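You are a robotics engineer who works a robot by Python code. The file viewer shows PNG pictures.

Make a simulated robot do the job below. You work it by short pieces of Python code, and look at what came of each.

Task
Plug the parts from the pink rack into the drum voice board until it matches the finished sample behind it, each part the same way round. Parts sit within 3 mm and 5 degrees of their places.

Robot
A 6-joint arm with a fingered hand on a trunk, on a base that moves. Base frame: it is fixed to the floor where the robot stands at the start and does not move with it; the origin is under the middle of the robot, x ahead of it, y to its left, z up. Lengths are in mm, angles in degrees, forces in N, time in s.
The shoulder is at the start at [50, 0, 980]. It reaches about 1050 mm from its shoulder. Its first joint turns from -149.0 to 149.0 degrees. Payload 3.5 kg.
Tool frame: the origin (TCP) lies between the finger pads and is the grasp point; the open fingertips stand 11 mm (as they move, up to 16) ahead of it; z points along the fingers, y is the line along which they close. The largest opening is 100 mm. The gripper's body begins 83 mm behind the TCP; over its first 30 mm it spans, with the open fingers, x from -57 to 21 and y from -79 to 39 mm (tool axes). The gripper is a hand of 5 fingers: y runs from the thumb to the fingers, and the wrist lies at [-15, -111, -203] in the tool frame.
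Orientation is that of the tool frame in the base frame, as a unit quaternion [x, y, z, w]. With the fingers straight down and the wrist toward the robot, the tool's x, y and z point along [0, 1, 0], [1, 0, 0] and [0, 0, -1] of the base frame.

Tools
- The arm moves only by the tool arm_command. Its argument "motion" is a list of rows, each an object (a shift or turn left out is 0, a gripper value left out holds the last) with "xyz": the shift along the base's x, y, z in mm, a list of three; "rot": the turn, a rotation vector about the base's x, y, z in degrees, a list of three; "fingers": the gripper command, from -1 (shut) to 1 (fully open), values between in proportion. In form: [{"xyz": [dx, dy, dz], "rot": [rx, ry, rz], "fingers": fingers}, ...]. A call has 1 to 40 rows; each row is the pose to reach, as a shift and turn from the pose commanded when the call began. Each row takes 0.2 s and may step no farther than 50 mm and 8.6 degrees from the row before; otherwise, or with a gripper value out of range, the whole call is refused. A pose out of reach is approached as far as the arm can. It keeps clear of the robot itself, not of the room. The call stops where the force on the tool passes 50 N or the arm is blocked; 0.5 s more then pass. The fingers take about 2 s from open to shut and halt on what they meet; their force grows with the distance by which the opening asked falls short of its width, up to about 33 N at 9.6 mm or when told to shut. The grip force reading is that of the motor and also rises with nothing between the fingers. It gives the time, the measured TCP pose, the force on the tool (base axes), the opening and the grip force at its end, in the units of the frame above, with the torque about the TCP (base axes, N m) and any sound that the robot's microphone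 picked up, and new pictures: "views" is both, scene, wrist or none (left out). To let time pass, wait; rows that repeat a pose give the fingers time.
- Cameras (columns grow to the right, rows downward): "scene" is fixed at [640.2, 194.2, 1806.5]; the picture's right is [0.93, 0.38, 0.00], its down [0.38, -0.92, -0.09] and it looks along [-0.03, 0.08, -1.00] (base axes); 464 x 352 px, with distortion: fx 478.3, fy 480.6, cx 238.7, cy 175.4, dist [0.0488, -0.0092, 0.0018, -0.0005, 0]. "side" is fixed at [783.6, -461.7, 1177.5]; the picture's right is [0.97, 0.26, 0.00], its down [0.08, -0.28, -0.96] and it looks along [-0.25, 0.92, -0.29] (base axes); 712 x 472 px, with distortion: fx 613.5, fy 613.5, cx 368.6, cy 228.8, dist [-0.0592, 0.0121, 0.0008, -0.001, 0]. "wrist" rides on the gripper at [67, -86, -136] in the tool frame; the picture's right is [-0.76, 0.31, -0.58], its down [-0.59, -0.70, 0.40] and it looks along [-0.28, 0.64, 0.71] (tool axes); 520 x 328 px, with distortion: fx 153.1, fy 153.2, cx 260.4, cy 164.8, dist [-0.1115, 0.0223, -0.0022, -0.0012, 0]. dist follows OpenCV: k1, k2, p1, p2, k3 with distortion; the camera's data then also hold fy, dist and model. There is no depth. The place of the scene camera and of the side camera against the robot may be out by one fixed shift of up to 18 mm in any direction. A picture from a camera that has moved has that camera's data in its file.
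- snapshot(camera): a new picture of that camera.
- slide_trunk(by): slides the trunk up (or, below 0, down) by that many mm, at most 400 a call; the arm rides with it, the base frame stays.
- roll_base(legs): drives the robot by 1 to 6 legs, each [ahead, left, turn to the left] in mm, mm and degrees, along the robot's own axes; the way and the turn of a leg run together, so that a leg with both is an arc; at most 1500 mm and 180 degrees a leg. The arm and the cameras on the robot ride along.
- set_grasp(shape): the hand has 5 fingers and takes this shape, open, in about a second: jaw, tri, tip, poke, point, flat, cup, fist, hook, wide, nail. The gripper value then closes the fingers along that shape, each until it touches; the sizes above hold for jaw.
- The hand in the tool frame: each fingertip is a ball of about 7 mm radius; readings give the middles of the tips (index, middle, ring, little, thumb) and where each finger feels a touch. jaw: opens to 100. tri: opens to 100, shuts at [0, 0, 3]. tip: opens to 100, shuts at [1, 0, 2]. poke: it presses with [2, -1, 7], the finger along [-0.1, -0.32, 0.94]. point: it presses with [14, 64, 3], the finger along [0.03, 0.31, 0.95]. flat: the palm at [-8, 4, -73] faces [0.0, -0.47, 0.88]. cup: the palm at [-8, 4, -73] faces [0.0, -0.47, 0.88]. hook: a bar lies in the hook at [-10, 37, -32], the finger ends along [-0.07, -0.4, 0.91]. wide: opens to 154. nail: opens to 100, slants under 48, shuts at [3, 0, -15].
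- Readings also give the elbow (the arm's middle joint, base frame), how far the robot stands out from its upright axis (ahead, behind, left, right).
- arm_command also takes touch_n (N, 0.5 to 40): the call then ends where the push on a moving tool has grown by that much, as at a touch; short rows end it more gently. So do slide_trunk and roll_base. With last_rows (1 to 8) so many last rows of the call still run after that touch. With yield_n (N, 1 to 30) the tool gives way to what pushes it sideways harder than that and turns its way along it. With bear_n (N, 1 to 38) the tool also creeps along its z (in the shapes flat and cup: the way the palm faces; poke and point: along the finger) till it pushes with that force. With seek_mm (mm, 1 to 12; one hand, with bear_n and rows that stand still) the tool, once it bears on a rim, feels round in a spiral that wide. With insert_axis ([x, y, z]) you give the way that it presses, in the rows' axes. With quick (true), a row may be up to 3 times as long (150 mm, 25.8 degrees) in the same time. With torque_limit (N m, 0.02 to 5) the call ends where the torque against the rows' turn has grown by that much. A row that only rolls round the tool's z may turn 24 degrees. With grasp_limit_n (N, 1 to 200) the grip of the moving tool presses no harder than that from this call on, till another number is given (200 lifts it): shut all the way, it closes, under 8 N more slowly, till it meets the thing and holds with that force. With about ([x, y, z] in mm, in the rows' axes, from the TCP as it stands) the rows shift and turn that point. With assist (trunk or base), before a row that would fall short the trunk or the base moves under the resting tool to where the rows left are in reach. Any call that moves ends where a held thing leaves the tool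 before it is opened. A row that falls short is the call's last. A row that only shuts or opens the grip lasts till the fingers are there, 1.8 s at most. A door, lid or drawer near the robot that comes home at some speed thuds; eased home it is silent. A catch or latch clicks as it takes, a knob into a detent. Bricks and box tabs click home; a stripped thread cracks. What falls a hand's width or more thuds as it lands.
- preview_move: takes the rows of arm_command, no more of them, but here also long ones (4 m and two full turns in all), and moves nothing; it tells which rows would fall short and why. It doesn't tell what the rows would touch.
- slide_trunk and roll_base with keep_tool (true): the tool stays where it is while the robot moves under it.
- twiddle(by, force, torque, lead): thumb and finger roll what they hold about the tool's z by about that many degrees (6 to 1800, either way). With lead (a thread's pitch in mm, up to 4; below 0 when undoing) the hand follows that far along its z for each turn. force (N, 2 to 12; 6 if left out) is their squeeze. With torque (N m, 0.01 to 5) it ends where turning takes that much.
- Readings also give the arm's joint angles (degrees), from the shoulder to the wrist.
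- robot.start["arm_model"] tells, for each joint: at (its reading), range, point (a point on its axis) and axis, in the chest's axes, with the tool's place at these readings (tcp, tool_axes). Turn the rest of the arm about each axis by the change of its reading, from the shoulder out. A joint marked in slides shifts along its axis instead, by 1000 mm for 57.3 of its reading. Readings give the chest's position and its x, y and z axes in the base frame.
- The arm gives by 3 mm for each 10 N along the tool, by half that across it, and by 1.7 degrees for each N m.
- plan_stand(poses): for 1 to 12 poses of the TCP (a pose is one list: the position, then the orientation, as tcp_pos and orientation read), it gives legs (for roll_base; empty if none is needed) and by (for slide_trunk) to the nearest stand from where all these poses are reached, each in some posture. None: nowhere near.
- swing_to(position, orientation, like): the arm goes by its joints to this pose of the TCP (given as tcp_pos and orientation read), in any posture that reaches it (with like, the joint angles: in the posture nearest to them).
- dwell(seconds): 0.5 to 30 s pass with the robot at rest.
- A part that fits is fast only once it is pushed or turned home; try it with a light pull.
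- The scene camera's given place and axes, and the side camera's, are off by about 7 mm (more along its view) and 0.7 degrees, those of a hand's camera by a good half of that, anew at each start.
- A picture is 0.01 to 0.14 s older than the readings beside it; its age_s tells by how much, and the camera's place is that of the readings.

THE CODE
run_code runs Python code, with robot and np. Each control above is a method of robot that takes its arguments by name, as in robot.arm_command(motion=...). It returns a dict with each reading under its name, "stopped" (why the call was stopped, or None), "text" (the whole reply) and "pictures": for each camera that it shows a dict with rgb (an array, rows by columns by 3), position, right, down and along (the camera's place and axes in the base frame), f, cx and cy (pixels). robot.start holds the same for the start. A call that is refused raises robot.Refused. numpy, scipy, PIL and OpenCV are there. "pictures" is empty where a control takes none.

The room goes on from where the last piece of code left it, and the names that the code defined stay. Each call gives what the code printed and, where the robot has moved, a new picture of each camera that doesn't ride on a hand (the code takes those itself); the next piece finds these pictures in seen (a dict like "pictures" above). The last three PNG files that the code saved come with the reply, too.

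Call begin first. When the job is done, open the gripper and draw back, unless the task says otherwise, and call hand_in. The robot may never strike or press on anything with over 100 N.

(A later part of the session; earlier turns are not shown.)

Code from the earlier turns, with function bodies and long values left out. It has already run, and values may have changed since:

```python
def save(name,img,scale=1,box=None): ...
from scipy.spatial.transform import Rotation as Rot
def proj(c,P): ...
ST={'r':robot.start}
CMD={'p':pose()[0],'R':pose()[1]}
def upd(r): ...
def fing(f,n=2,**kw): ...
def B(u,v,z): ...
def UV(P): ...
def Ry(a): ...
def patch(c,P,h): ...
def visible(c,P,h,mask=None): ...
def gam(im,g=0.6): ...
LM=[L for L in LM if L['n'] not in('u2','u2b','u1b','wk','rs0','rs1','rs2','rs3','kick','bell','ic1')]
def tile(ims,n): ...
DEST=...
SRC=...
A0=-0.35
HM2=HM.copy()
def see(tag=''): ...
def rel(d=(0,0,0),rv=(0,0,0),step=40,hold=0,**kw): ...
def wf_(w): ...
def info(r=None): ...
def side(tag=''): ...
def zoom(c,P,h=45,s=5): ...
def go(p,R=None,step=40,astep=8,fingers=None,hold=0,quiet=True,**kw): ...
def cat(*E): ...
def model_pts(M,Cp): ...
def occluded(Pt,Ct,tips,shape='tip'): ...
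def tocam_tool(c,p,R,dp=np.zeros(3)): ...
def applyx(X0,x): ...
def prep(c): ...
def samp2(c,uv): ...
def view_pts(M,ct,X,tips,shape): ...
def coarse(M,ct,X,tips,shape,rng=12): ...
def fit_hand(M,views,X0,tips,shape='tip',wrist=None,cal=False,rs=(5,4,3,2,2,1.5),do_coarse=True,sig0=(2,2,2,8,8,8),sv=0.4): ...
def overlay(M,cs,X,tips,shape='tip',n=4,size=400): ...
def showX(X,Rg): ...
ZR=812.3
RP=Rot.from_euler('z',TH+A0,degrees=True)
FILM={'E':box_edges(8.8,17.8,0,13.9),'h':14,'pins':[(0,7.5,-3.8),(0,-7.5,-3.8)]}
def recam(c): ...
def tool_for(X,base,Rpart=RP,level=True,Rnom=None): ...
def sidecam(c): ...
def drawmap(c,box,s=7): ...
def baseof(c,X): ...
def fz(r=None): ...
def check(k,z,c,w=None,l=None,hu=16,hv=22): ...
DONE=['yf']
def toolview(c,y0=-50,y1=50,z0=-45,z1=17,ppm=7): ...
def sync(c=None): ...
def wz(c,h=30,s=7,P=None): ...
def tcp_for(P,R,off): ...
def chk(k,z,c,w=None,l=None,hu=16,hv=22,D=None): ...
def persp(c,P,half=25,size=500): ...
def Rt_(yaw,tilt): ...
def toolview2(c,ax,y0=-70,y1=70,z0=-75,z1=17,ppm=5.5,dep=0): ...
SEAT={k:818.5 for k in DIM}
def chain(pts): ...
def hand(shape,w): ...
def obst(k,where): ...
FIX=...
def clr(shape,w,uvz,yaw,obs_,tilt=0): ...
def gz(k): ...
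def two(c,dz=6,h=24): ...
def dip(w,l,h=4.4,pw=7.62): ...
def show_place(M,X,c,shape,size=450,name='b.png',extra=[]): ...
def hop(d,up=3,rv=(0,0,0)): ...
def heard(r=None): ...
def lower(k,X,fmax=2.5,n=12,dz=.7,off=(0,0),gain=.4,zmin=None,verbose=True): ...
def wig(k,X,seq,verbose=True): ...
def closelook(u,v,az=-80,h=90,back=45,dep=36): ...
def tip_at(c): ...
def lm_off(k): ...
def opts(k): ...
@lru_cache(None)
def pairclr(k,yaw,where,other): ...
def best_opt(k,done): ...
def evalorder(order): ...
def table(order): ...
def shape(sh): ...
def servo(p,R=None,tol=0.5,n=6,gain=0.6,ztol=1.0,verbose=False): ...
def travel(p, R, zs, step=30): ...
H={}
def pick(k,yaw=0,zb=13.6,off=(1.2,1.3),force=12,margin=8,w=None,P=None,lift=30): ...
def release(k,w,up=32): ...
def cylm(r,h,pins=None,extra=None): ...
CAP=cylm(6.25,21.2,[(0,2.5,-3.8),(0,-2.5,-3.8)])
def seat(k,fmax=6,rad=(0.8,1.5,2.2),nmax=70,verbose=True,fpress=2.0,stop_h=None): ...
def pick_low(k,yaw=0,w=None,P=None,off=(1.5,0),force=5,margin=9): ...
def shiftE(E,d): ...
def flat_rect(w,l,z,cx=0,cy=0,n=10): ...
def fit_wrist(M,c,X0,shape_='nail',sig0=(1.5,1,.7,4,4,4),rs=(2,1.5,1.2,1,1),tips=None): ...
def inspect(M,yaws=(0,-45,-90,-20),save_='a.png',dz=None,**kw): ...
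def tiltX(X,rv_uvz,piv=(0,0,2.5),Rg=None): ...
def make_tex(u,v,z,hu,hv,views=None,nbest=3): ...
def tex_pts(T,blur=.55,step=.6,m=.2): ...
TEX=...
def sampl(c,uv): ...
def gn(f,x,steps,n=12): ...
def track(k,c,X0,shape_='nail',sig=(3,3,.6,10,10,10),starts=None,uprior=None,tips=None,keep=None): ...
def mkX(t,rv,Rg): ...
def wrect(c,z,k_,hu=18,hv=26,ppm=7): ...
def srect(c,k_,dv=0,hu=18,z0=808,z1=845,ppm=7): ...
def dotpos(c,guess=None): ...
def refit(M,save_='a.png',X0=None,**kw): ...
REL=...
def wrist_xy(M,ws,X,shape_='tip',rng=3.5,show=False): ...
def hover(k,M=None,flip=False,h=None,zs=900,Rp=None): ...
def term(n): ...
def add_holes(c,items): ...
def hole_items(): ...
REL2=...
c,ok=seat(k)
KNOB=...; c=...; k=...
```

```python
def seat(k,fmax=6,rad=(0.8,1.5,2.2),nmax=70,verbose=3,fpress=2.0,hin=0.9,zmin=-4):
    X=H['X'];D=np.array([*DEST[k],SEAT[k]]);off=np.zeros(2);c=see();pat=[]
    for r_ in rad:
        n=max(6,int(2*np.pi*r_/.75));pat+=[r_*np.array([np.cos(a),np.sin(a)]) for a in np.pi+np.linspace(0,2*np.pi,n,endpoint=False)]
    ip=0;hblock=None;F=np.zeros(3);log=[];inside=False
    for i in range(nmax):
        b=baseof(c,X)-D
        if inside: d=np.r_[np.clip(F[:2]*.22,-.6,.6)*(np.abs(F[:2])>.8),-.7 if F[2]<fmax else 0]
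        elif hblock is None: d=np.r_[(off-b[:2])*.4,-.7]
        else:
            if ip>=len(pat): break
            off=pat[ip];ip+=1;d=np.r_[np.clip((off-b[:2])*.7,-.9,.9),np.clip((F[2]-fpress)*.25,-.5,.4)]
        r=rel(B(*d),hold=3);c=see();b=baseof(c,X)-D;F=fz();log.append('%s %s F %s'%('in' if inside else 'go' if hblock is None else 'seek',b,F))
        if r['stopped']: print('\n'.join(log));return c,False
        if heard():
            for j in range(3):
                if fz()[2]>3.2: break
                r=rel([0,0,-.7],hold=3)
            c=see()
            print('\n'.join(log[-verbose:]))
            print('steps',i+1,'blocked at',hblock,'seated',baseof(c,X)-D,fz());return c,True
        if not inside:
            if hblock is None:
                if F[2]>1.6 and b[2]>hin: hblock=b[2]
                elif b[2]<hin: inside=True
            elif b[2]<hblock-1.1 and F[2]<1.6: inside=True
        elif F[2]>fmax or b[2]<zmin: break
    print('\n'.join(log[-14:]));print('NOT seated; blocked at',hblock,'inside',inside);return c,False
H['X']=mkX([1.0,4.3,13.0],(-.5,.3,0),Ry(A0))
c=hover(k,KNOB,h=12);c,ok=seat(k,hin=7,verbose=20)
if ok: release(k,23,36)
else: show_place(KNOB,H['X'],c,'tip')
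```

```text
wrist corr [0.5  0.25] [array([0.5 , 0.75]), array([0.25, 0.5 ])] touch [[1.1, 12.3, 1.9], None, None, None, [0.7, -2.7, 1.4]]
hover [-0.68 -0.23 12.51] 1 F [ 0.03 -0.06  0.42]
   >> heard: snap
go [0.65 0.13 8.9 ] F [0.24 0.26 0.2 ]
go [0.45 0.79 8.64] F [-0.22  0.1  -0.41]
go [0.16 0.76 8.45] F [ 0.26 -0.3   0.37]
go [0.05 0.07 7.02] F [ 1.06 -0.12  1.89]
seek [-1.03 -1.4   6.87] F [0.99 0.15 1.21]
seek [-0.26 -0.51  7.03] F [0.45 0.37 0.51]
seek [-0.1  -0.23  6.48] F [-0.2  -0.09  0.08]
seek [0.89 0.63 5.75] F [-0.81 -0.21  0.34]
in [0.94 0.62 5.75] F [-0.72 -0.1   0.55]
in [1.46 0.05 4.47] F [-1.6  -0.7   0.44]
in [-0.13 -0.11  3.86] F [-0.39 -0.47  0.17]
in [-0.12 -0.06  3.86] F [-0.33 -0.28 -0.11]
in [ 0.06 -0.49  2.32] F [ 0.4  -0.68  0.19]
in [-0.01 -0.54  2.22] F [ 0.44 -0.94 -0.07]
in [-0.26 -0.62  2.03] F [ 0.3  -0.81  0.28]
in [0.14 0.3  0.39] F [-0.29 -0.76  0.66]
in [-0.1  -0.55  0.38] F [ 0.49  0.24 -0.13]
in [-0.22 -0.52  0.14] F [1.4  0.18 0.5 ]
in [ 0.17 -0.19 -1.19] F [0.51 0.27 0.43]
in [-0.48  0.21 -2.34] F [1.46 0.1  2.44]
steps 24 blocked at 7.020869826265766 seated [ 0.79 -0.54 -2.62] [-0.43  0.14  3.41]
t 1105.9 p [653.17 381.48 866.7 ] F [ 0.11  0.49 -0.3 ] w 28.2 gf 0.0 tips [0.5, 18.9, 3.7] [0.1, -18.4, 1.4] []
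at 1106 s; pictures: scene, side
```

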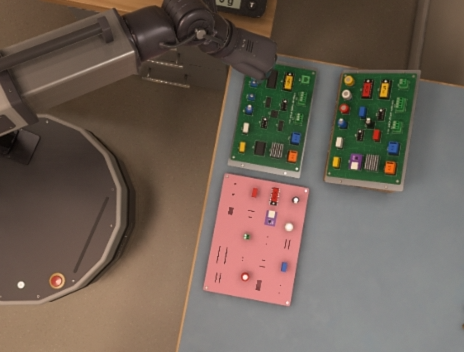

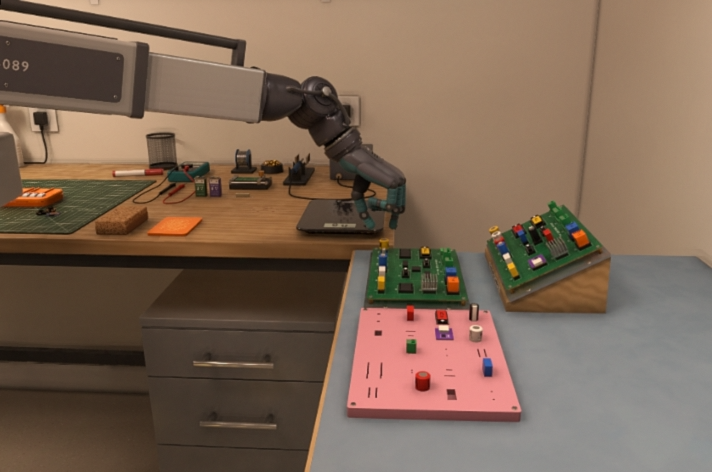

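```python
for q in('rk','wk','yk'): SEAT[q]=819.8
k='t2';pick(k,zb=13.6,off=(0.6,1.2));X=inspect(term(2))
```

```text
at [-0.32 -0.1   0.21] 14
t 1118.9 p [694.99  41.16 825.  ] F [-0.48 -0.82 -1.2 ] w 9.4 gf 12.0 tips [1.1, 12.8, 3.2] [-0.3, -8.1, 1.9] ['mean force: [-0.02, 0.04, 0.01]', 'touch: [[1.4, 8.4, 3.7], -, -, -, [-0.1, -3.5, 2.2]]'] 
lift F [ 0.14 -0.14  0.09]
t 1122.0 p [696.91  40.54 860.5 ] F [-0.15  0.24  0.  ] w 8.5 gf 12.5 tips [1.1, 12.8, 3.2] [-0.3, -8.1, 1.9] ['touch: [[1.4, 8.5, 2.7], -, -, -, [2.1, -3.4, 2.2]]'] 
base in tool [ 0.66  1.55 13.8 ] tilt (u,v,z as held upright) [-0.12 -0.11  0.24]
base in tool [ 0.85  1.9  13.77] tilt (u,v,z as held upright) [-0.71  3.11  0.42]
sd [0.31 0.27 0.21 0.41 0.47 0.51] view shifts 0.4469520313821912
at 1134 s; pictures: scene, side, a.png
```

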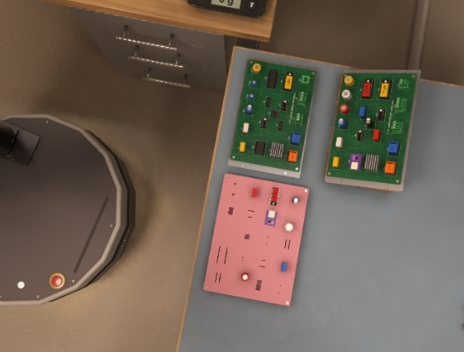

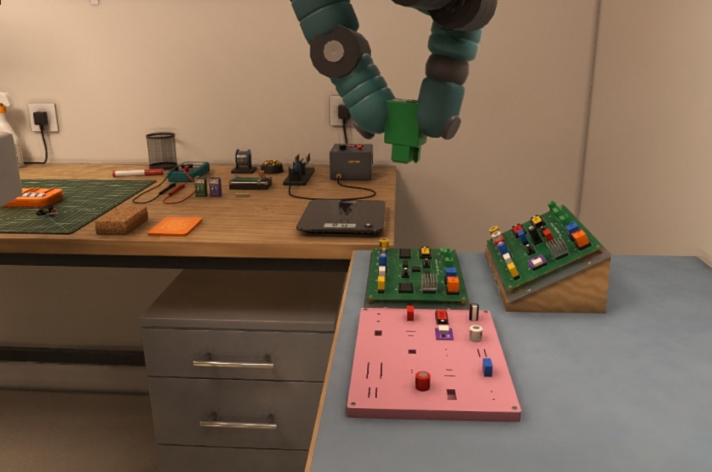

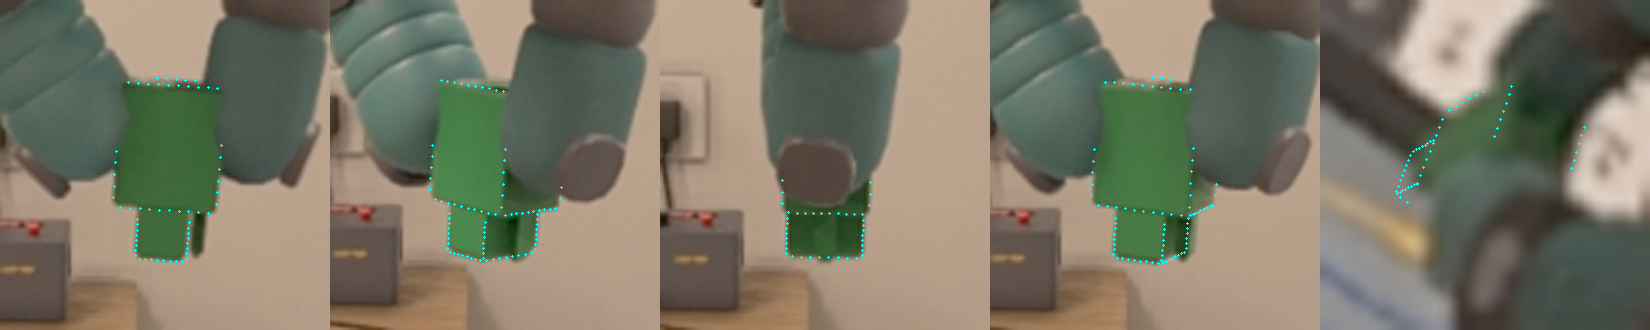

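```python
c=hover(k,term(2),h=8.5);c,ok=seat(k)
if ok:
    release(k,18,32)
    k='rf';pick(k,zb=13.6,off=(0.6,1.2));X=inspect(FILM)
else: show_place(term(2),H['X'],c,'tip')
```

```text
wrist corr [0.   1.75] [array([0.25, 2.  ]), array([-0.25,  1.5 ])] touch [[1.1, 9.0, 3.0], None, None, None, [0.6, -3.2, 2.0]]
hover [ 0.09 -0.2   9.02] 10 F [-0.08 -0.24  0.27]
   >> heard: snap
in [ 0.15 -0.   -1.03] F [1.58 0.11 1.19]
in [ 0.65  0.26 -0.94] F [0.35 0.6  0.91]
in [ 0.73  0.39 -1.24] F [0.67 0.4  2.33]
steps 15 blocked at None seated [ 0.72  0.23 -1.76] [ 0.67 -0.26  4.81]
t 1164.8 p [757.43 379.61 865.  ] F [ 0.35  1.15 -1.  ] w 17.6 gf 0.0 tips [-0.3, 16.6, 2.3] [0.4, -17.3, 3.3] [] 
at [-0.21  0.45 -0.54] 22
t 1176.9 p [696.18 131.35 824.9 ] F [-1.22 -0.45  0.4 ] w 4.4 gf 12.3 tips [1.4, 12.1, 2.8] [1.2, -6.7, 2.6] ['mean force: [-0.15, 0.11, 0.19]', 'touch: [[1.2, 8.1, 1.4], -, -, -, [1.8, -0.8, 2.5]]'] 
lift F [-0.12 -0.46 -0.15]
t 1180.6 p [696.49 130.87 860.8 ] F [0.2  0.47 0.2 ] w 4.5 gf 11.9 tips [0.4, 12.7, 3.1] [0.3, -4.6, 2.4] ['touch: [[0.9, 9.4, 3.3], -, -, -, [1.3, 0.0, 3.7]]'] 
base in tool [ 0.27  1.61 13.03] tilt (u,v,z as held upright) [ 0.21 -0.14 -0.2 ]
base in tool [ 0.55  3.46 12.61] tilt (u,v,z as held upright) [-0.87  5.67 -0.51]
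sd [0.31 0.27 0.21 0.43 0.27 0.53] view shifts 0.5022107989920285
at 1193 s; pictures: scene, side, a.png
```

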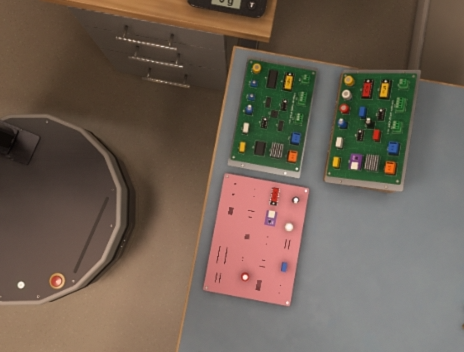

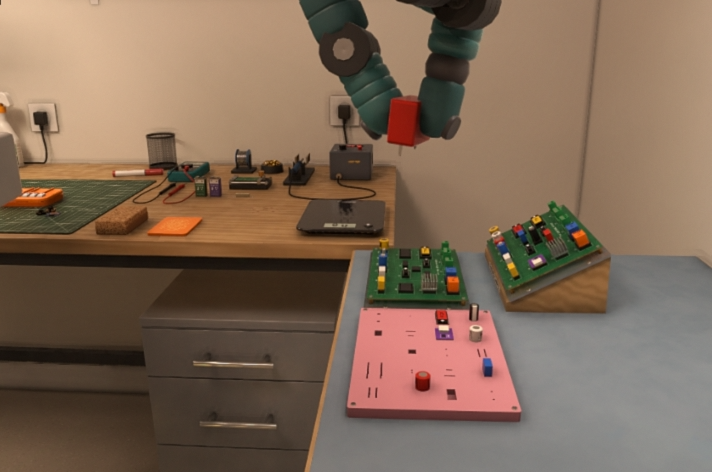

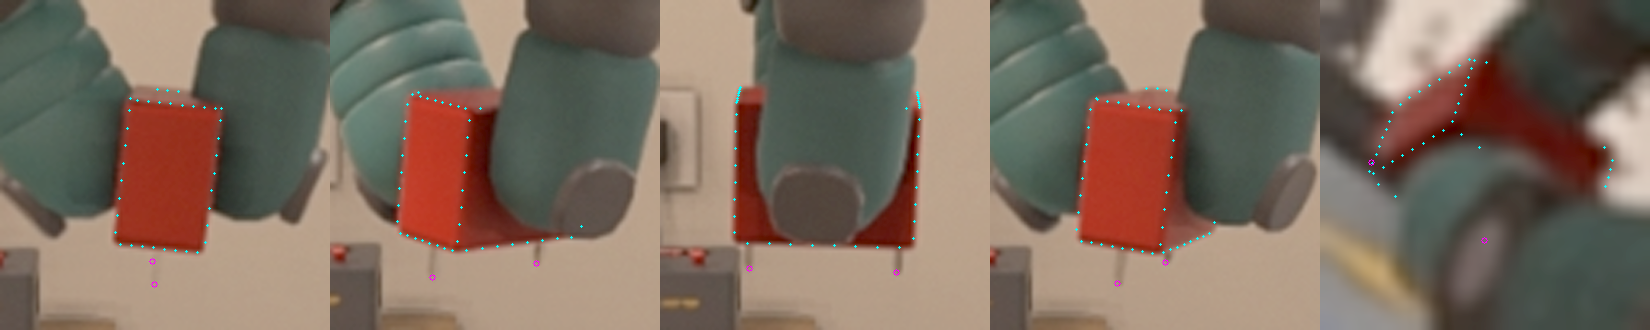

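```python
c=hover(k,FILM);c,ok=seat(k)
if ok:
    release(k,15,32)
    travel(B(720,-20,900),Ry(A0),900);c=see();print(c['nobs']);add_holes(c,hole_items());save('c.png',np.hstack([chk('kc',833.6,c,12.5,12.5),chk('wk',828.3,c,16,16)]))
    k='kc';pick(k,yaw=-90,zb=14.2,off=(0.6,1.5));X=inspect(CAP,sig0=(2,2,2,8,8,.01),yaws=(0,-45,-90,-20,-70))
    save('b.png',tile([gam(zoom(c,c['p']+c['R'].apply(X[0]),22,7),.8) for c in H['vs']],5))
else: show_place(FILM,H['X'],c,'tip')
```

```text
wrist corr [0.25 0.75] [array([0.5, 0.5]), array([0.  , 0.75])] touch [[1.1, 10.2, 3.1], None, None, None, [0.8, 1.1, 3.0]]
hover [ 0.29 -0.22  6.58] 19 F [ 0.32 -0.03  0.07]
   >> heard: snap
go [-0.17  0.23  1.38] F [-0.31  0.66  0.2 ]
go [-0.34  0.27  1.27] F [0.63 0.26 0.44]
go [-0.22  0.46  0.18] F [1.94 0.95 0.85]
steps 9 blocked at None seated [-0.29  0.44 -0.07] [1.61 1.39 3.36]
t 1222.1 p [721.61 275.94 861.7 ] F [0.16 0.27 0.6 ] w 14.8 gf 0.0 tips [1.2, 13.9, 3.1] [0.0, -15.4, 3.2] [] 
15
hhs ht3 hbrel ht2 hrf at [ 0.32 -0.23  0.16] 2
t 1238.5 p [781.45 132.96 826.8 ] F [-0.63  0.85  0.8 ] w 6.9 gf 12.3 tips [1.3, 12.3, 3.0] [-0.3, -10.2, 2.7] ['mean force: [0.1, 0.08, -0.2]', 'touch: [[1.2, 8.0, 3.2], -, -, -, [1.4, -5.3, 2.7]]'] 
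lift F [-0.21 -0.2  -0.36]
t 1241.6 p [780.38 132.78 861.4 ] F [ 1.07 -0.74 -0.8 ] w 8.8 gf 5.8 tips [0.0, 12.9, 3.1] [-0.3, -10.2, 2.7] ['touch: [[0.7, 7.9, 3.0], -, -, -, [1.1, -4.9, 3.0]]'] 
base in tool [ 0.61  1.25 14.44] tilt (u,v,z as held upright) [-0.01 -0.15 -0.24]
base in tool [ 1.24  0.87 15.5 ] tilt (u,v,z as held upright) [ 2.14  0.43 -0.24]
sd [0.25 0.27 0.19 0.4  0.44 0.01] view shifts 0.6544505097874811
at 1257 s; pictures: scene, side, c.png, a.png, b.png
```

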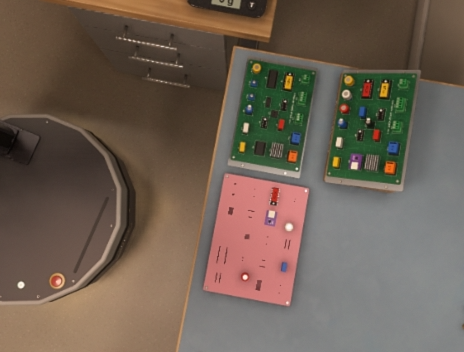

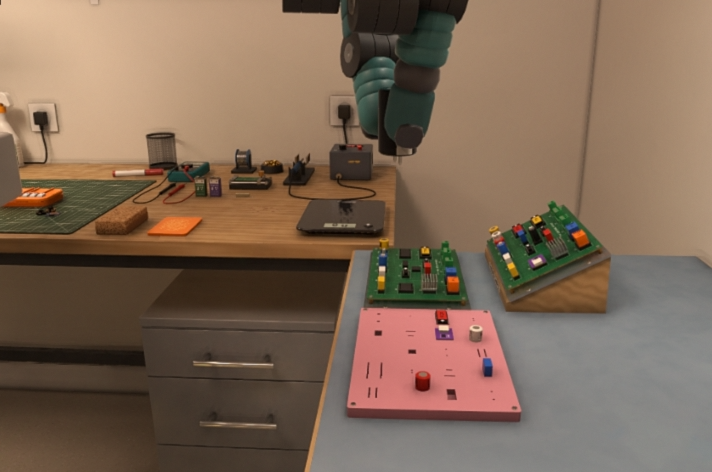

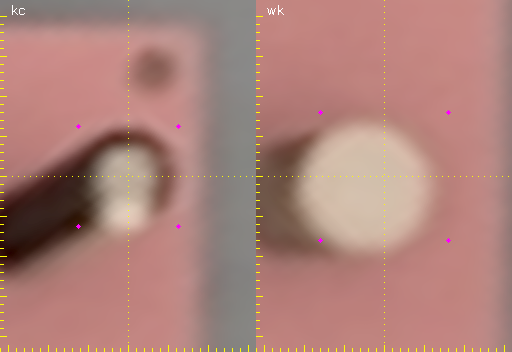

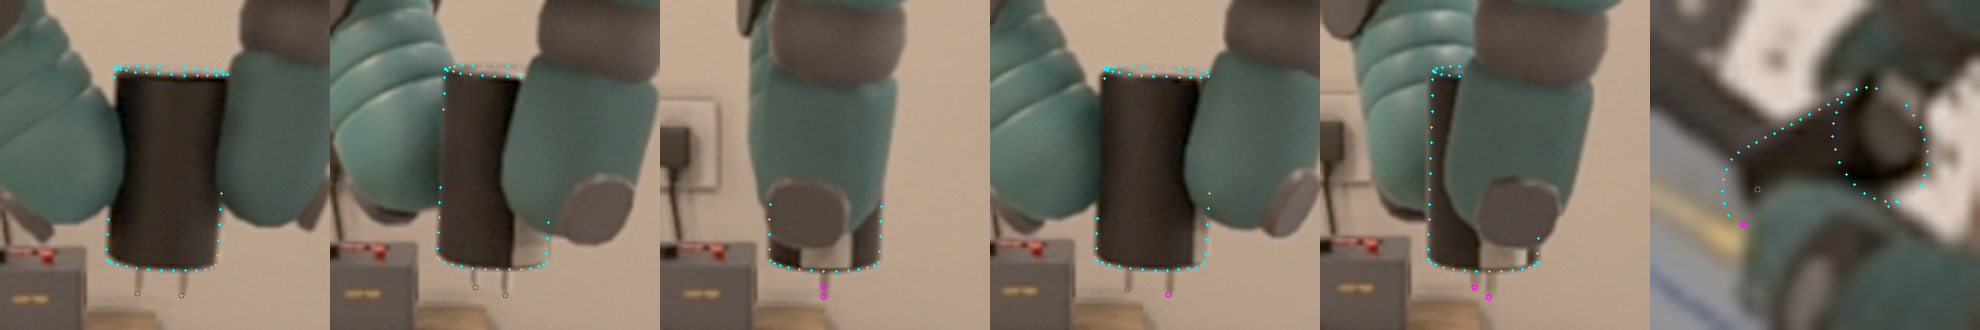

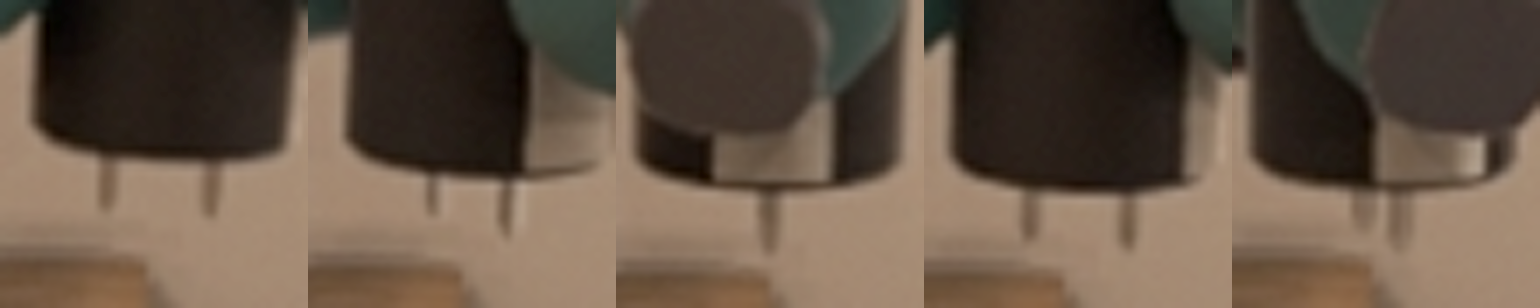

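```python
print(wrist_xy(CAP,[v_['w'] for v_ in H['vs']],H['X']))
c=hover(k,CAP,flip=True);c,ok=seat(k)
if ok: release(k,19,38)
else: show_place(CAP,H['X'],c,'tip')
```

```text
[-0.25  0.75]
wrist corr [1.25 0.75] [array([1.5, 0.5]), array([0.75, 2.  ])] touch [[2.4, 7.3, 3.2], None, None, None, [1.2, -4.3, 2.5]]
hover [-0.21  0.29  6.84] 11 F [-0.18  0.01  0.17]
   >> heard: snap
in [-0.08  0.32 -0.07] F [ 0.83 -0.71  0.88]
in [-0.07  0.33 -0.09] F [ 1.02 -0.82  1.34]
in [ 0.37  0.35 -0.27] F [ 1.78 -0.44  3.08]
steps 13 blocked at None seated [ 0.63  0.48 -0.53] [ 1.65 -2.28  5.38]
t 1287.9 p [711.56 298.06 869.5 ] F [-0.47  0.2  -0.4 ] w 19.5 gf 0.1 tips [-0.1, 16.9, 3.7] [0.7, -17.3, 3.3] []
at 1288 s; pictures: scene, side
```

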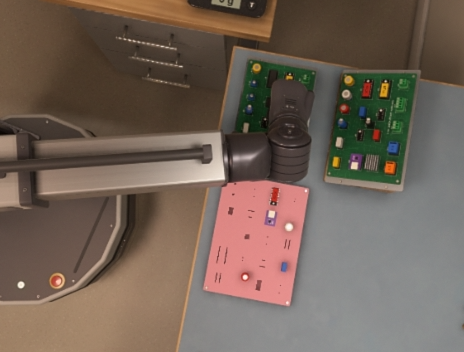

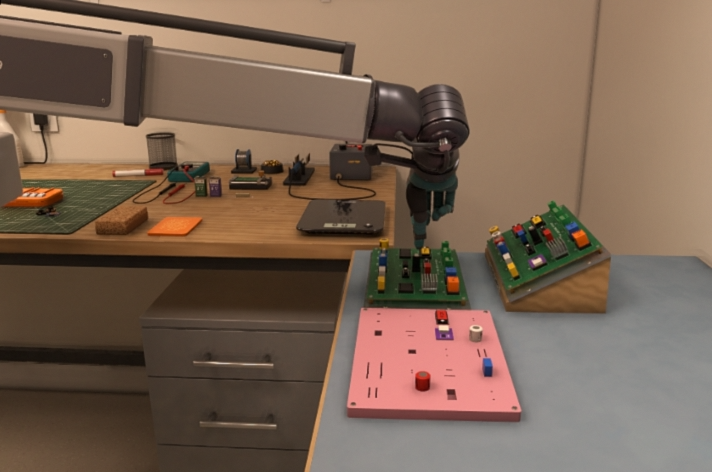

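```python
k='kick';pick_low(k,off=(0.6,0.6))
```

```text
at [ 0.11 -0.38  6.47] 16
down [ 0.43 -0.23  0.41]
t 1306.6 p [738.66 130.04 806.2 ] F [ 1.19 -0.67  6.  ] w 24.7 gf 0.0 tips [2.5, 20.4, -14.4] [2.1, -21.4, -15.2] ['mean force: [1.39, -0.39, 5.08]', 'touch: [[6.8, 19.2, -5.0], -, -, -, -]'] 
t 1308.7 p [737.53 130.49 806.  ] F [-0.31 -0.03  2.6 ] w 8.6 gf 4.5 tips [3.6, 11.4, -15.8] [2.7, -13.0, -15.2] ['mean force: [-0.11, -0.43, 2.17]', 'touch: [[-0.8, 9.5, -8.3], -, -, -, [0.4, -7.8, -8.3]]'] 
shut [-0.27 -0.21 -0.45]
up [ 0.25 -0.03 -0.31] [-0.43 -0.23  0.93] 8.6 [[-0.1, 9.8, -8.8], None, None, None, [-0.6, -6.7, -8.4]]
up [ 0.07 -0.    1.51] [0.1  0.35 0.23] 8.6 [[-0.6, 9.6, -8.5], None, None, None, [-0.2, -7.5, -7.6]]
up [-0.13 -0.11  2.38] [-0.4   0.19 -0.23] 8.6 [[-0.5, 8.8, -8.9], None, None, None, [-0.8, -6.8, -7.6]]
up [ 0.22 -0.07  5.05] [-0.64  0.27 -0.22] 8.2 [[-1.3, 9.3, -8.8], None, None, None, [-0.2, -6.3, -8.0]]
at 1312 s; pictures: scene, side, a.png
```

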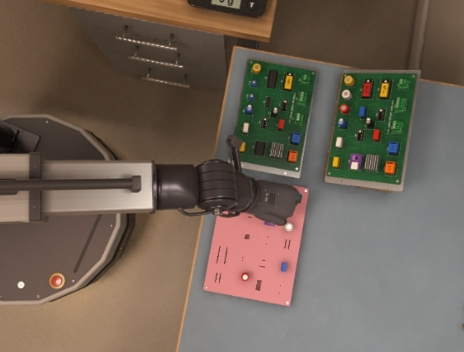

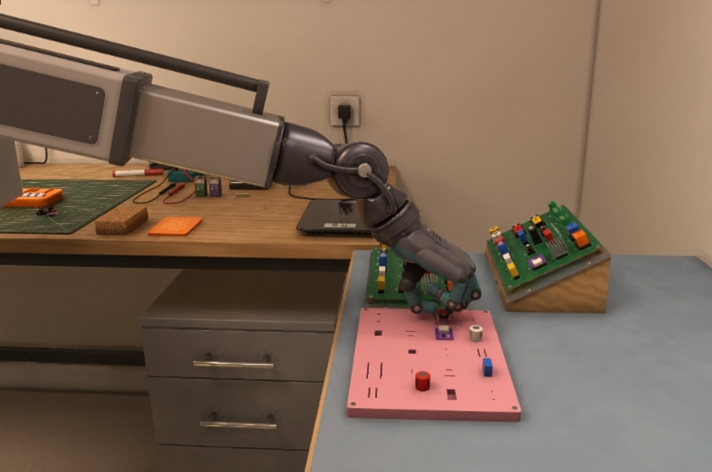

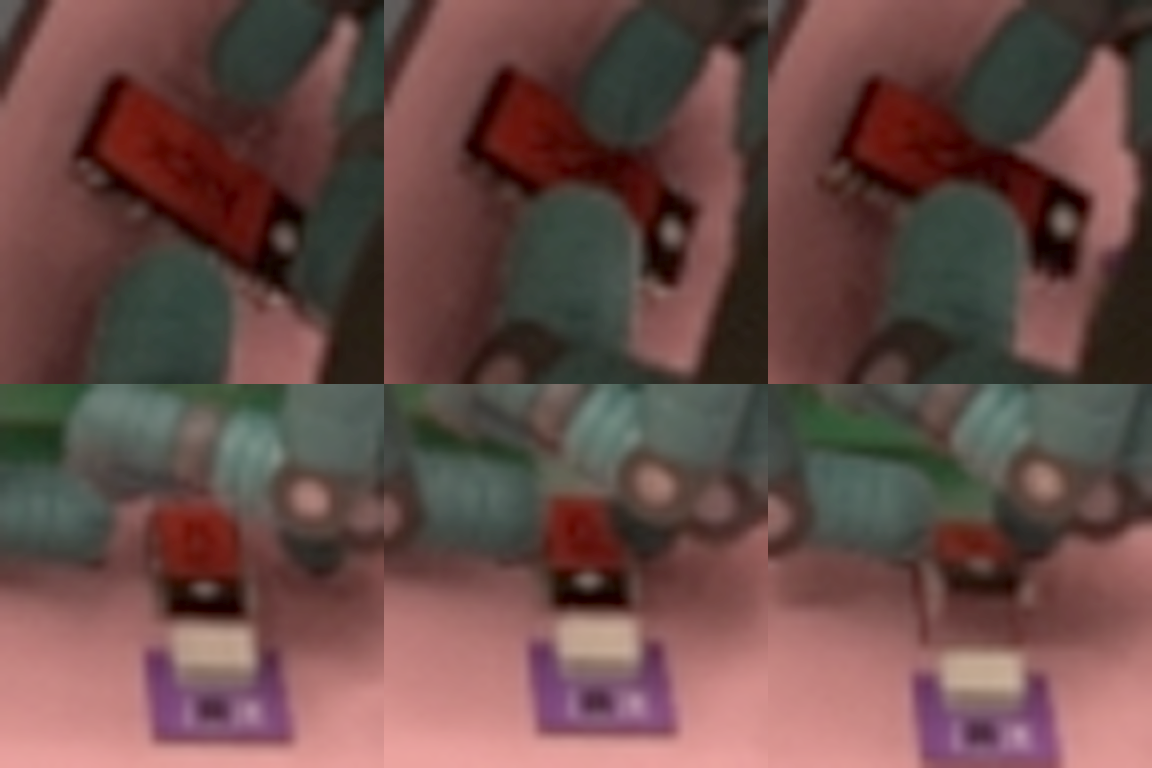

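```python
rel([0,0,14],step=2,hold=1);info()
go(B(675.5,61.5,826),Ry(A0),step=8,hold=2);c=see();sync(c);ims=two(c)
go(B(675.5,61.5,816),step=2,hold=2)
for i in range(14):
    r=rel([0,0,-.8],hold=3);c=see();print(UV(c['p']),fz())
    if fz()[2]>2.0 or c['p'][2]<806.5: break
ims+=two(c)
save('a.png',tile(ims[0::2]+ims[1::2],2))
```

```text
t 1314.0 p [738.34 129.49 825.1 ] F [-0.39  0.08 -0.7 ] w 7.2 gf 4.4 tips [4.0, 11.5, -13.6] [2.5, -11.9, -15.8] ['touch: [[0.6, 10.0, -7.0], -, -, -, [-0.6, -5.3, -8.0]]'] 
[675.59  62.52 814.24] [-0.2   0.19  0.13]
[675.14  62.28 813.04] [-0.03 -0.33  0.54]
[675.66  61.56 812.44] [0.27 0.24 0.33]
[675.58  61.52 811.57] [0.21 0.04 0.66]
[675.91  62.36 810.75] [ 0.25 -0.71  1.8 ]
[675.75  62.32 810.71] [ 0.52 -0.21  2.73]
at 1324 s; pictures: scene, side, a.png
```

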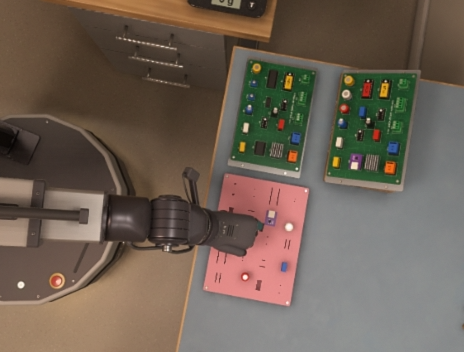

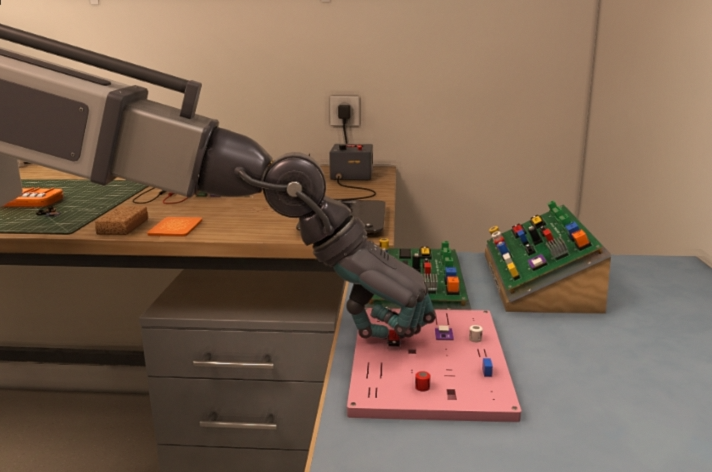

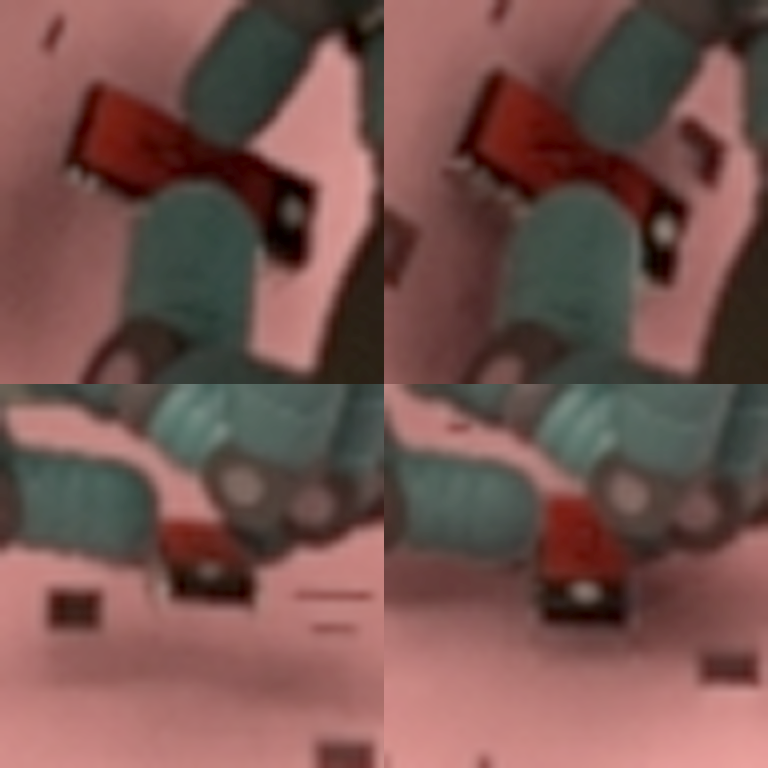

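```python
rel([0,0,.4],hold=2);fing(wf_(26),n=3);rel([0,0,25],step=3);go(B(690,0,870),hold=2)
vs=[see()];go(B(740,-10,870),hold=2);vs.append(see());go(B(740,-30,875),Ry(A0-35),hold=2);vs.append(see());go(B(690,-40,875),Ry(A0-60),hold=2);vs.append(see())
for c in vs: prep(c);print(c['nobs'],end=' ')
def track_world(k,views,P0,yaw0=0,fixz=False):
    P,col=tex_pts(TEX[k],blur=.45);A=np.c_[np.ones(len(P)),col];Ai=np.linalg.pinv(A)
    def Wp(y): return (Rot.from_euler('z',y[3],degrees=True)*RP).apply(P)+B(*y[:3])
    def f(y):
        r=[]
        for c in views:
            I=sampl(c,proj(c,Wp(y))).astype(float);r.append(((I-A@(Ai@I))/np.sqrt(I.var(0).mean()+1)).ravel())
        return np.r_[np.concatenate(r),(y[2]-P0[2])/(.1 if fixz else 1)]
    best=None
    for du in(-1.5,0,1.5):
        for dv in(-1.5,0,1.5):
            x,cost,Hs=gn(f,np.r_[np.array(P0)+[du,dv,0],yaw0],np.array([.2,.2,.2,.7]))
            if best is None or cost<best[1]: best=(x,cost)
    return best[0],best[1]/len(P)/len(views)
xk,cost=track_world('kick',vs,(676.5,63,ZR+3.7));print(xk,cost)
save('a.png',np.hstack([chk('kick',xk[2]+4.6,c,13.8,36,D={'kick':xk[:2]}) for c in vs]))
```

```text
18 15 12 11 [676.34  64.27 815.31  -1.1 ] 0.18405040645277082
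at 1334 s; pictures: scene, side, a.png
```

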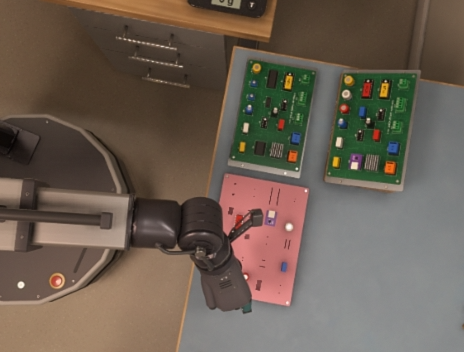

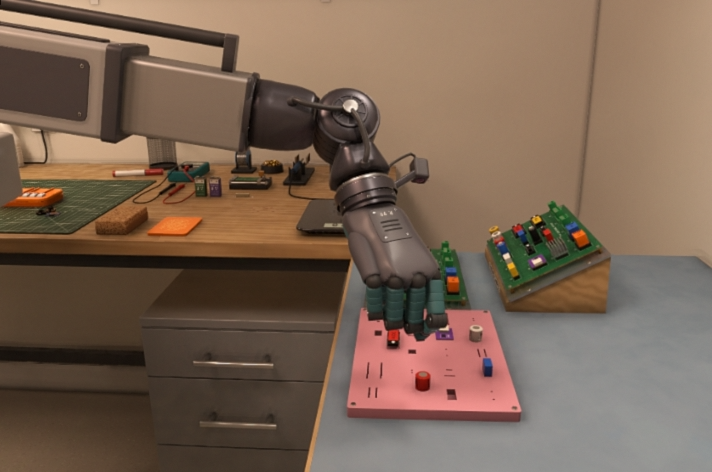

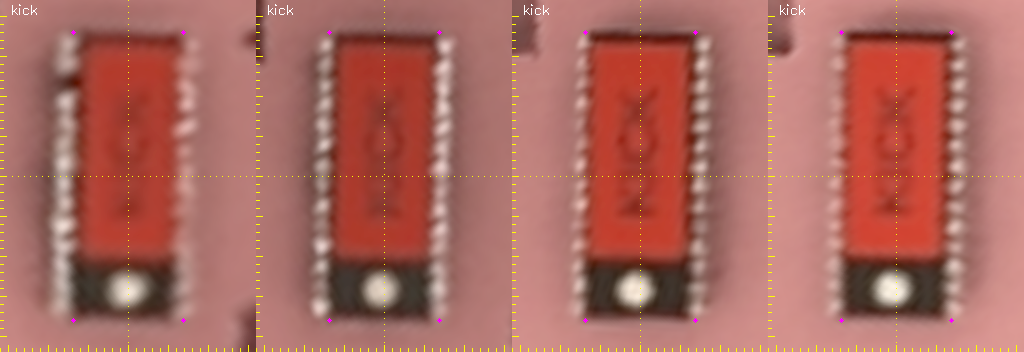

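```python
Pk=B(*xk[:3]);R=Rt_(-90+xk[3],1.5);p=tcp_for(B(xk[0],xk[1],ZR),R,[0.4,0.3,12.2])
go(np.r_[CMD['p'][:2],880]);shape('tip');fing(wf_(44),n=3)
travel(p+[0,0,18],R,880);go(p+[0,0,5],R,step=2,hold=1);c=servo(p+[0,0,4],R,tol=.5);print(UV(c['p']-p),c['nobs'])
for i in range(9):
    r=rel([0,0,-.7],hold=3)
    if fz()[2]>1.0: break
c=see();print(UV(c['p']-p));info();ims=two(c,-8,28)
r=fing(-1,n=3,grasp_limit_n=9);info();c=see();ims+=two(c,-8,28)
X0=(c['R'].inv().apply(Pk-c['p']),c['R'].inv()*Rot.from_euler('z',xk[3],degrees=True)*RP);H.update(k='kick',X0=X0,X=X0,yaw=-90)
for i in range(3):
    r=rel([0,0,1.5],hold=3);print(fz(),r['gripper_width'],r.get('touch'))
    if r['stopped']: break
upd(robot.dwell(seconds=4));info();c=see();ims+=two(c,-8,28)
save('a.png',tile(ims[0::2]+ims[1::2],3))
```

```text
[ 0.19 -0.01  3.52] 9
[-0.23  0.77 -1.76]
t 1352.1 p [673.8   64.26 823.1 ] F [-1.04 -0.08  2.  ] w 44.8 gf 0.0 tips [0.0, 29.2, 3.3] [0.0, -30.2, 2.1] ['mean force: [-0.47, -0.02, 1.92]', 'touch: [[3.2, 34.1, 10.3], -, -, -, [4.7, -32.6, 12.5]]'] 
t 1353.4 p [674.9   65.56 824.2 ] F [-0.7   1.48  3.8 ] w 35.6 gf 0.0 tips [0.5, 29.0, 4.1] [0.1, -22.1, 2.7] ['mean force: [-0.25, 0.14, 2.47]', 'touch: [-, -, -, -, [3.4, -22.4, 12.0]]'] 
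[ 0.14 -0.1   0.95] 32.7 [[-0.2, 22.8, 4.3], None, None, None, [-0.2, -14.0, 4.9]]
[ 0.11 -0.02  0.65] 31.9 [[-0.5, 22.4, 4.2], None, None, None, [0.6, -14.0, 6.2]]
[ 0.54 -0.77  2.68] 29.9 [[0.5, 19.6, 3.5], None, None, None, [-3.6, -15.6, 9.5]]
t 1360.5 p [674.88  65.97 828.7 ] F [ 0.31 -0.48  2.9 ] w 29.9 gf 9.0 tips [0.1, 24.6, 3.5] [-1.2, -15.4, 2.1] ['mean force: [0.42, -0.9, 2.48]', 'touch: [[-0.2, 20.2, 3.5], -, -, -, [-2.9, -14.6, 9.6]]']
at 1361 s; pictures: scene, side, a.png
```

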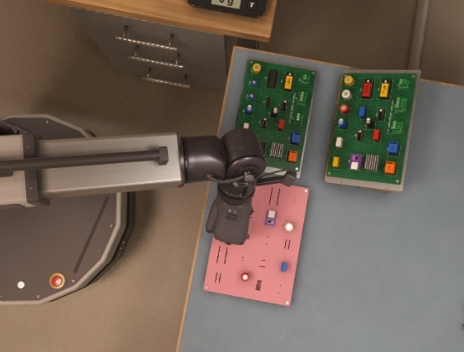

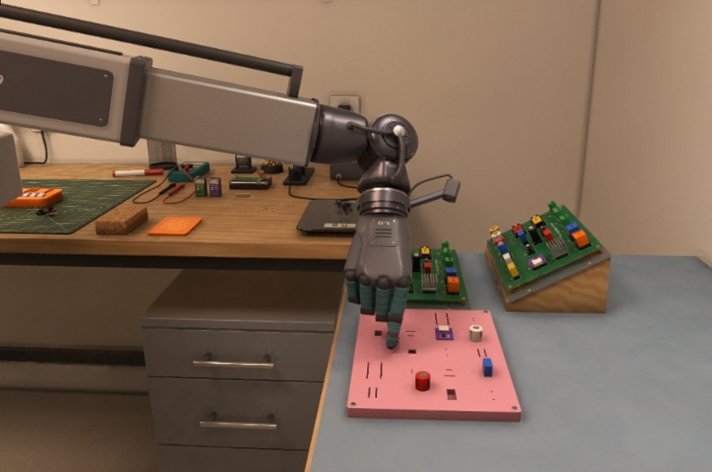

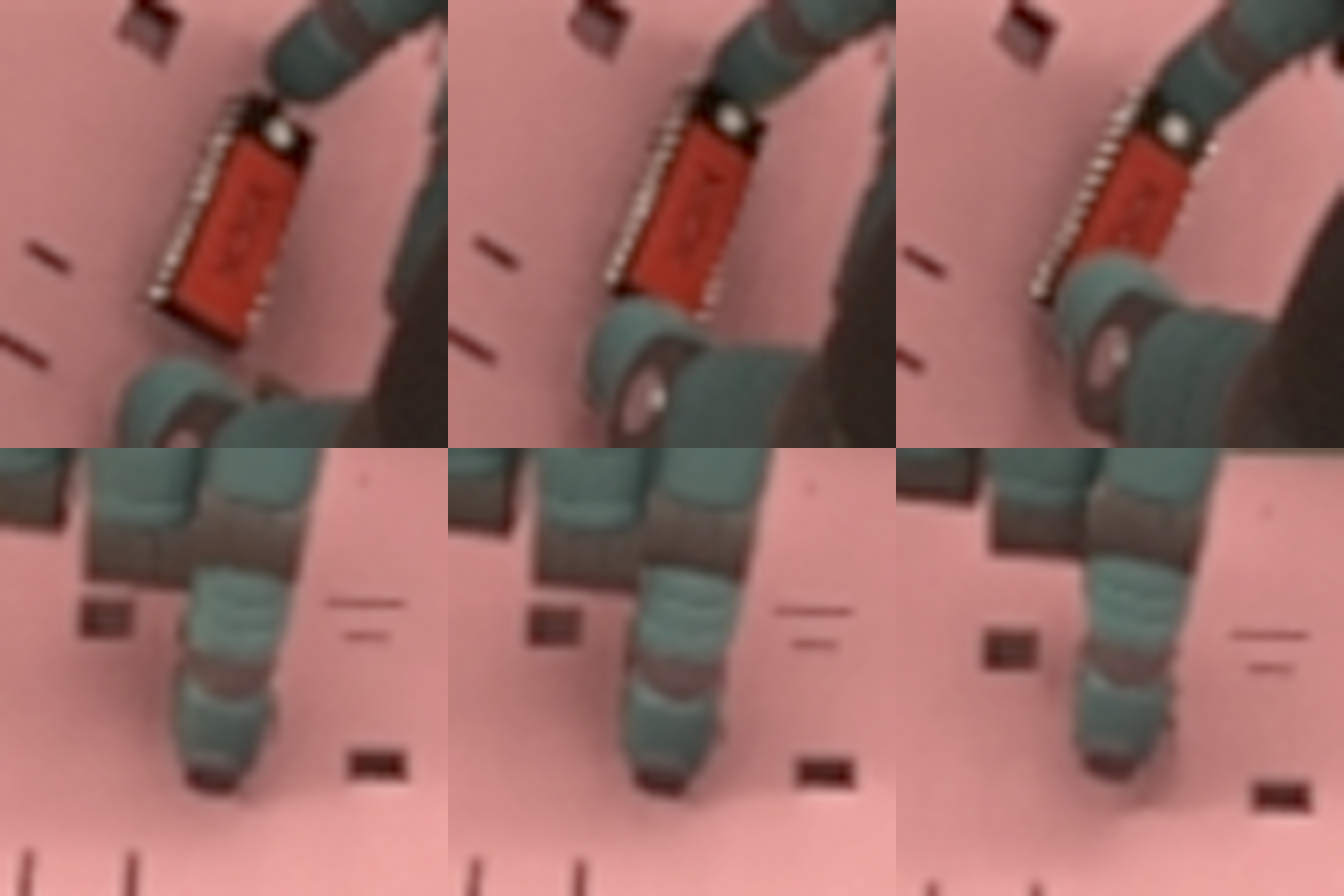

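```python
for i in range(4):
    r=rel([0,0,-.8],hold=3);print(fz(),r['gripper_width'],r.get('touch'))
    if fz()[2]>5: break
fing(wf_(46),n=3);info();rel([0,0,25],step=3);go(B(680,-10,875),Ry(A0-60),hold=2)
vs=[see()];go(B(740,-20,875),Ry(A0-35),hold=2);vs.append(see());go(B(690,0,870),Ry(A0),hold=2);vs.append(see())
for c in vs: prep(c)
xk,cost=track_world('kick',vs,(676.3,62,ZR+3));print(xk,cost)
save('a.png',np.hstack([chk('kick',xk[2]+4.6,c,13.8,36,D={'kick':xk[:2]}) for c in vs]))
ob=[obst(o,'board') for o in DONE]+[f for f in FIX]
print(clr('nail',43,np.array([*DEST['kick'],SEAT['kick']-6]),90,ob),clr('nail',37,np.array([*DEST['dac'],SEAT['dac']-6]),90,ob))
```

```text
[0.65 0.42 5.01] 30.1 [[0.2, 19.3, 4.1], None, None, None, [-2.3, -15.3, 9.7]]
t 1363.8 p [674.13  64.39 828.  ] F [ 0.47 -0.2   0.1 ] w 47.8 gf 0.0 tips [0.7, 31.5, 4.7] [0.4, -31.4, 3.7] ['mean force: [0.2, -0.22, 0.69]'] 
[674.75  59.03 815.94   0.19] 0.8816793041844943
(9.2, 'kc') (3.2, 'hs')
at 1370 s; pictures: scene, side, a.png
```

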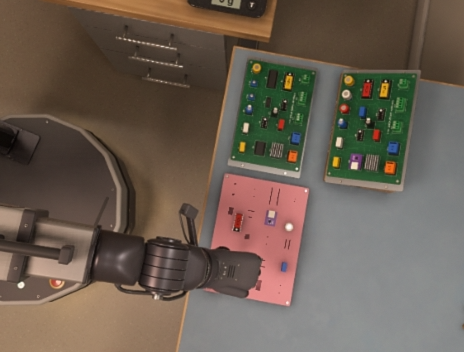

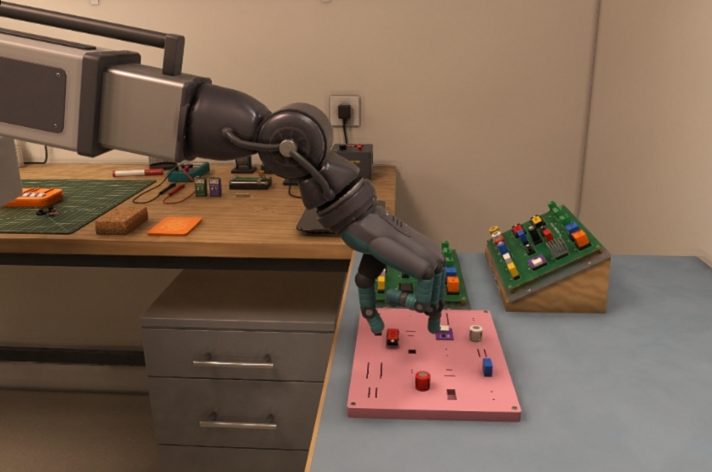

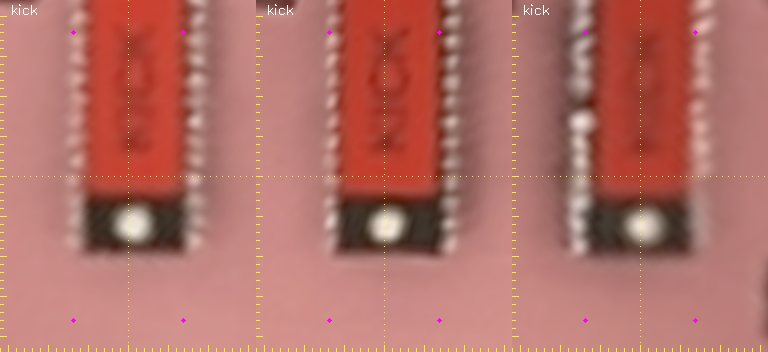

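```python
xk,cost=track_world('kick',vs,(675.4,67.1,ZR+3));print(xk,cost)
Pk=B(xk[0],xk[1],815.3);R=Rt_(-90+xk[3],0);p=tcp_for(Pk,R,[1.2,0.5,-6.9])
go(np.r_[CMD['p'][:2],880]);shape('nail');fing(wf_(44),n=3);print(ST['r']['fingertips'])
travel(p+[0,0,22],R,880);go(p+[0,0,9],R,step=2,hold=1);c=servo(p+[0,0,8],R,tol=.6,n=3)
r=go(CMD['p']-[0,0,7.5],step=1,touch_n=3);c=servo(p,R,tol=.5,ztol=.4,n=8);print(UV(c['p']-p),c['nobs']);info();ims=two(c,6,30)
r=fing(-1,n=3,grasp_limit_n=5);info();r=fing(-1,n=5);info();c=see();ims+=two(c,6,30)
X0=(c['R'].inv().apply(Pk-c['p']),c['R'].inv()*Rot.from_euler('z',xk[3],degrees=True)*RP);H.update(k='kick',X0=X0,X=X0,yaw=-90)
save('a.png',tile(ims[0::2]+ims[1::2],2))
```

```text
[675.63  66.9  814.96  -0.74] 0.20879023172727648
[[0.9, 28.9, -14.2], [-9.1, -11.9, -33.6], [-23.0, -16.7, -40.9], [-32.5, -17.0, -49.5], [1.1, -29.1, -13.0]]
[-0.31  0.17  0.14] 7
t 1383.9 p [673.32  67.74 808.8 ] F [ 0.11  0.49 -0.3 ] w 43.1 gf 0.1 tips [0.9, 28.9, -14.2] [1.1, -29.1, -13.0] [] 
t 1385.4 p [672.25  67.05 809.6 ] F [-0.22 -0.57  2.2 ] w 29.8 gf 4.6 tips [2.9, 21.4, -13.6] [2.4, -24.3, -13.8] ['mean force: [-0.12, -0.16, 0.76]', 'touch: [[2.8, 17.7, -11.5], -, -, -, [1.1, -17.9, -9.3]]'] 
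t 1386.6 p [672.27  67.15 809.7 ] F [-0.38  1.1   3.  ] w 30.2 gf 5.3 tips [2.9, 21.4, -13.6] [2.0, -24.4, -15.3] ['mean force: [-0.29, 0.45, 2.0]', 'touch: [[3.5, 19.0, -10.8], -, -, -, [-0.2, -17.4, -7.8]]']
at 1387 s; pictures: scene, side, a.png
```

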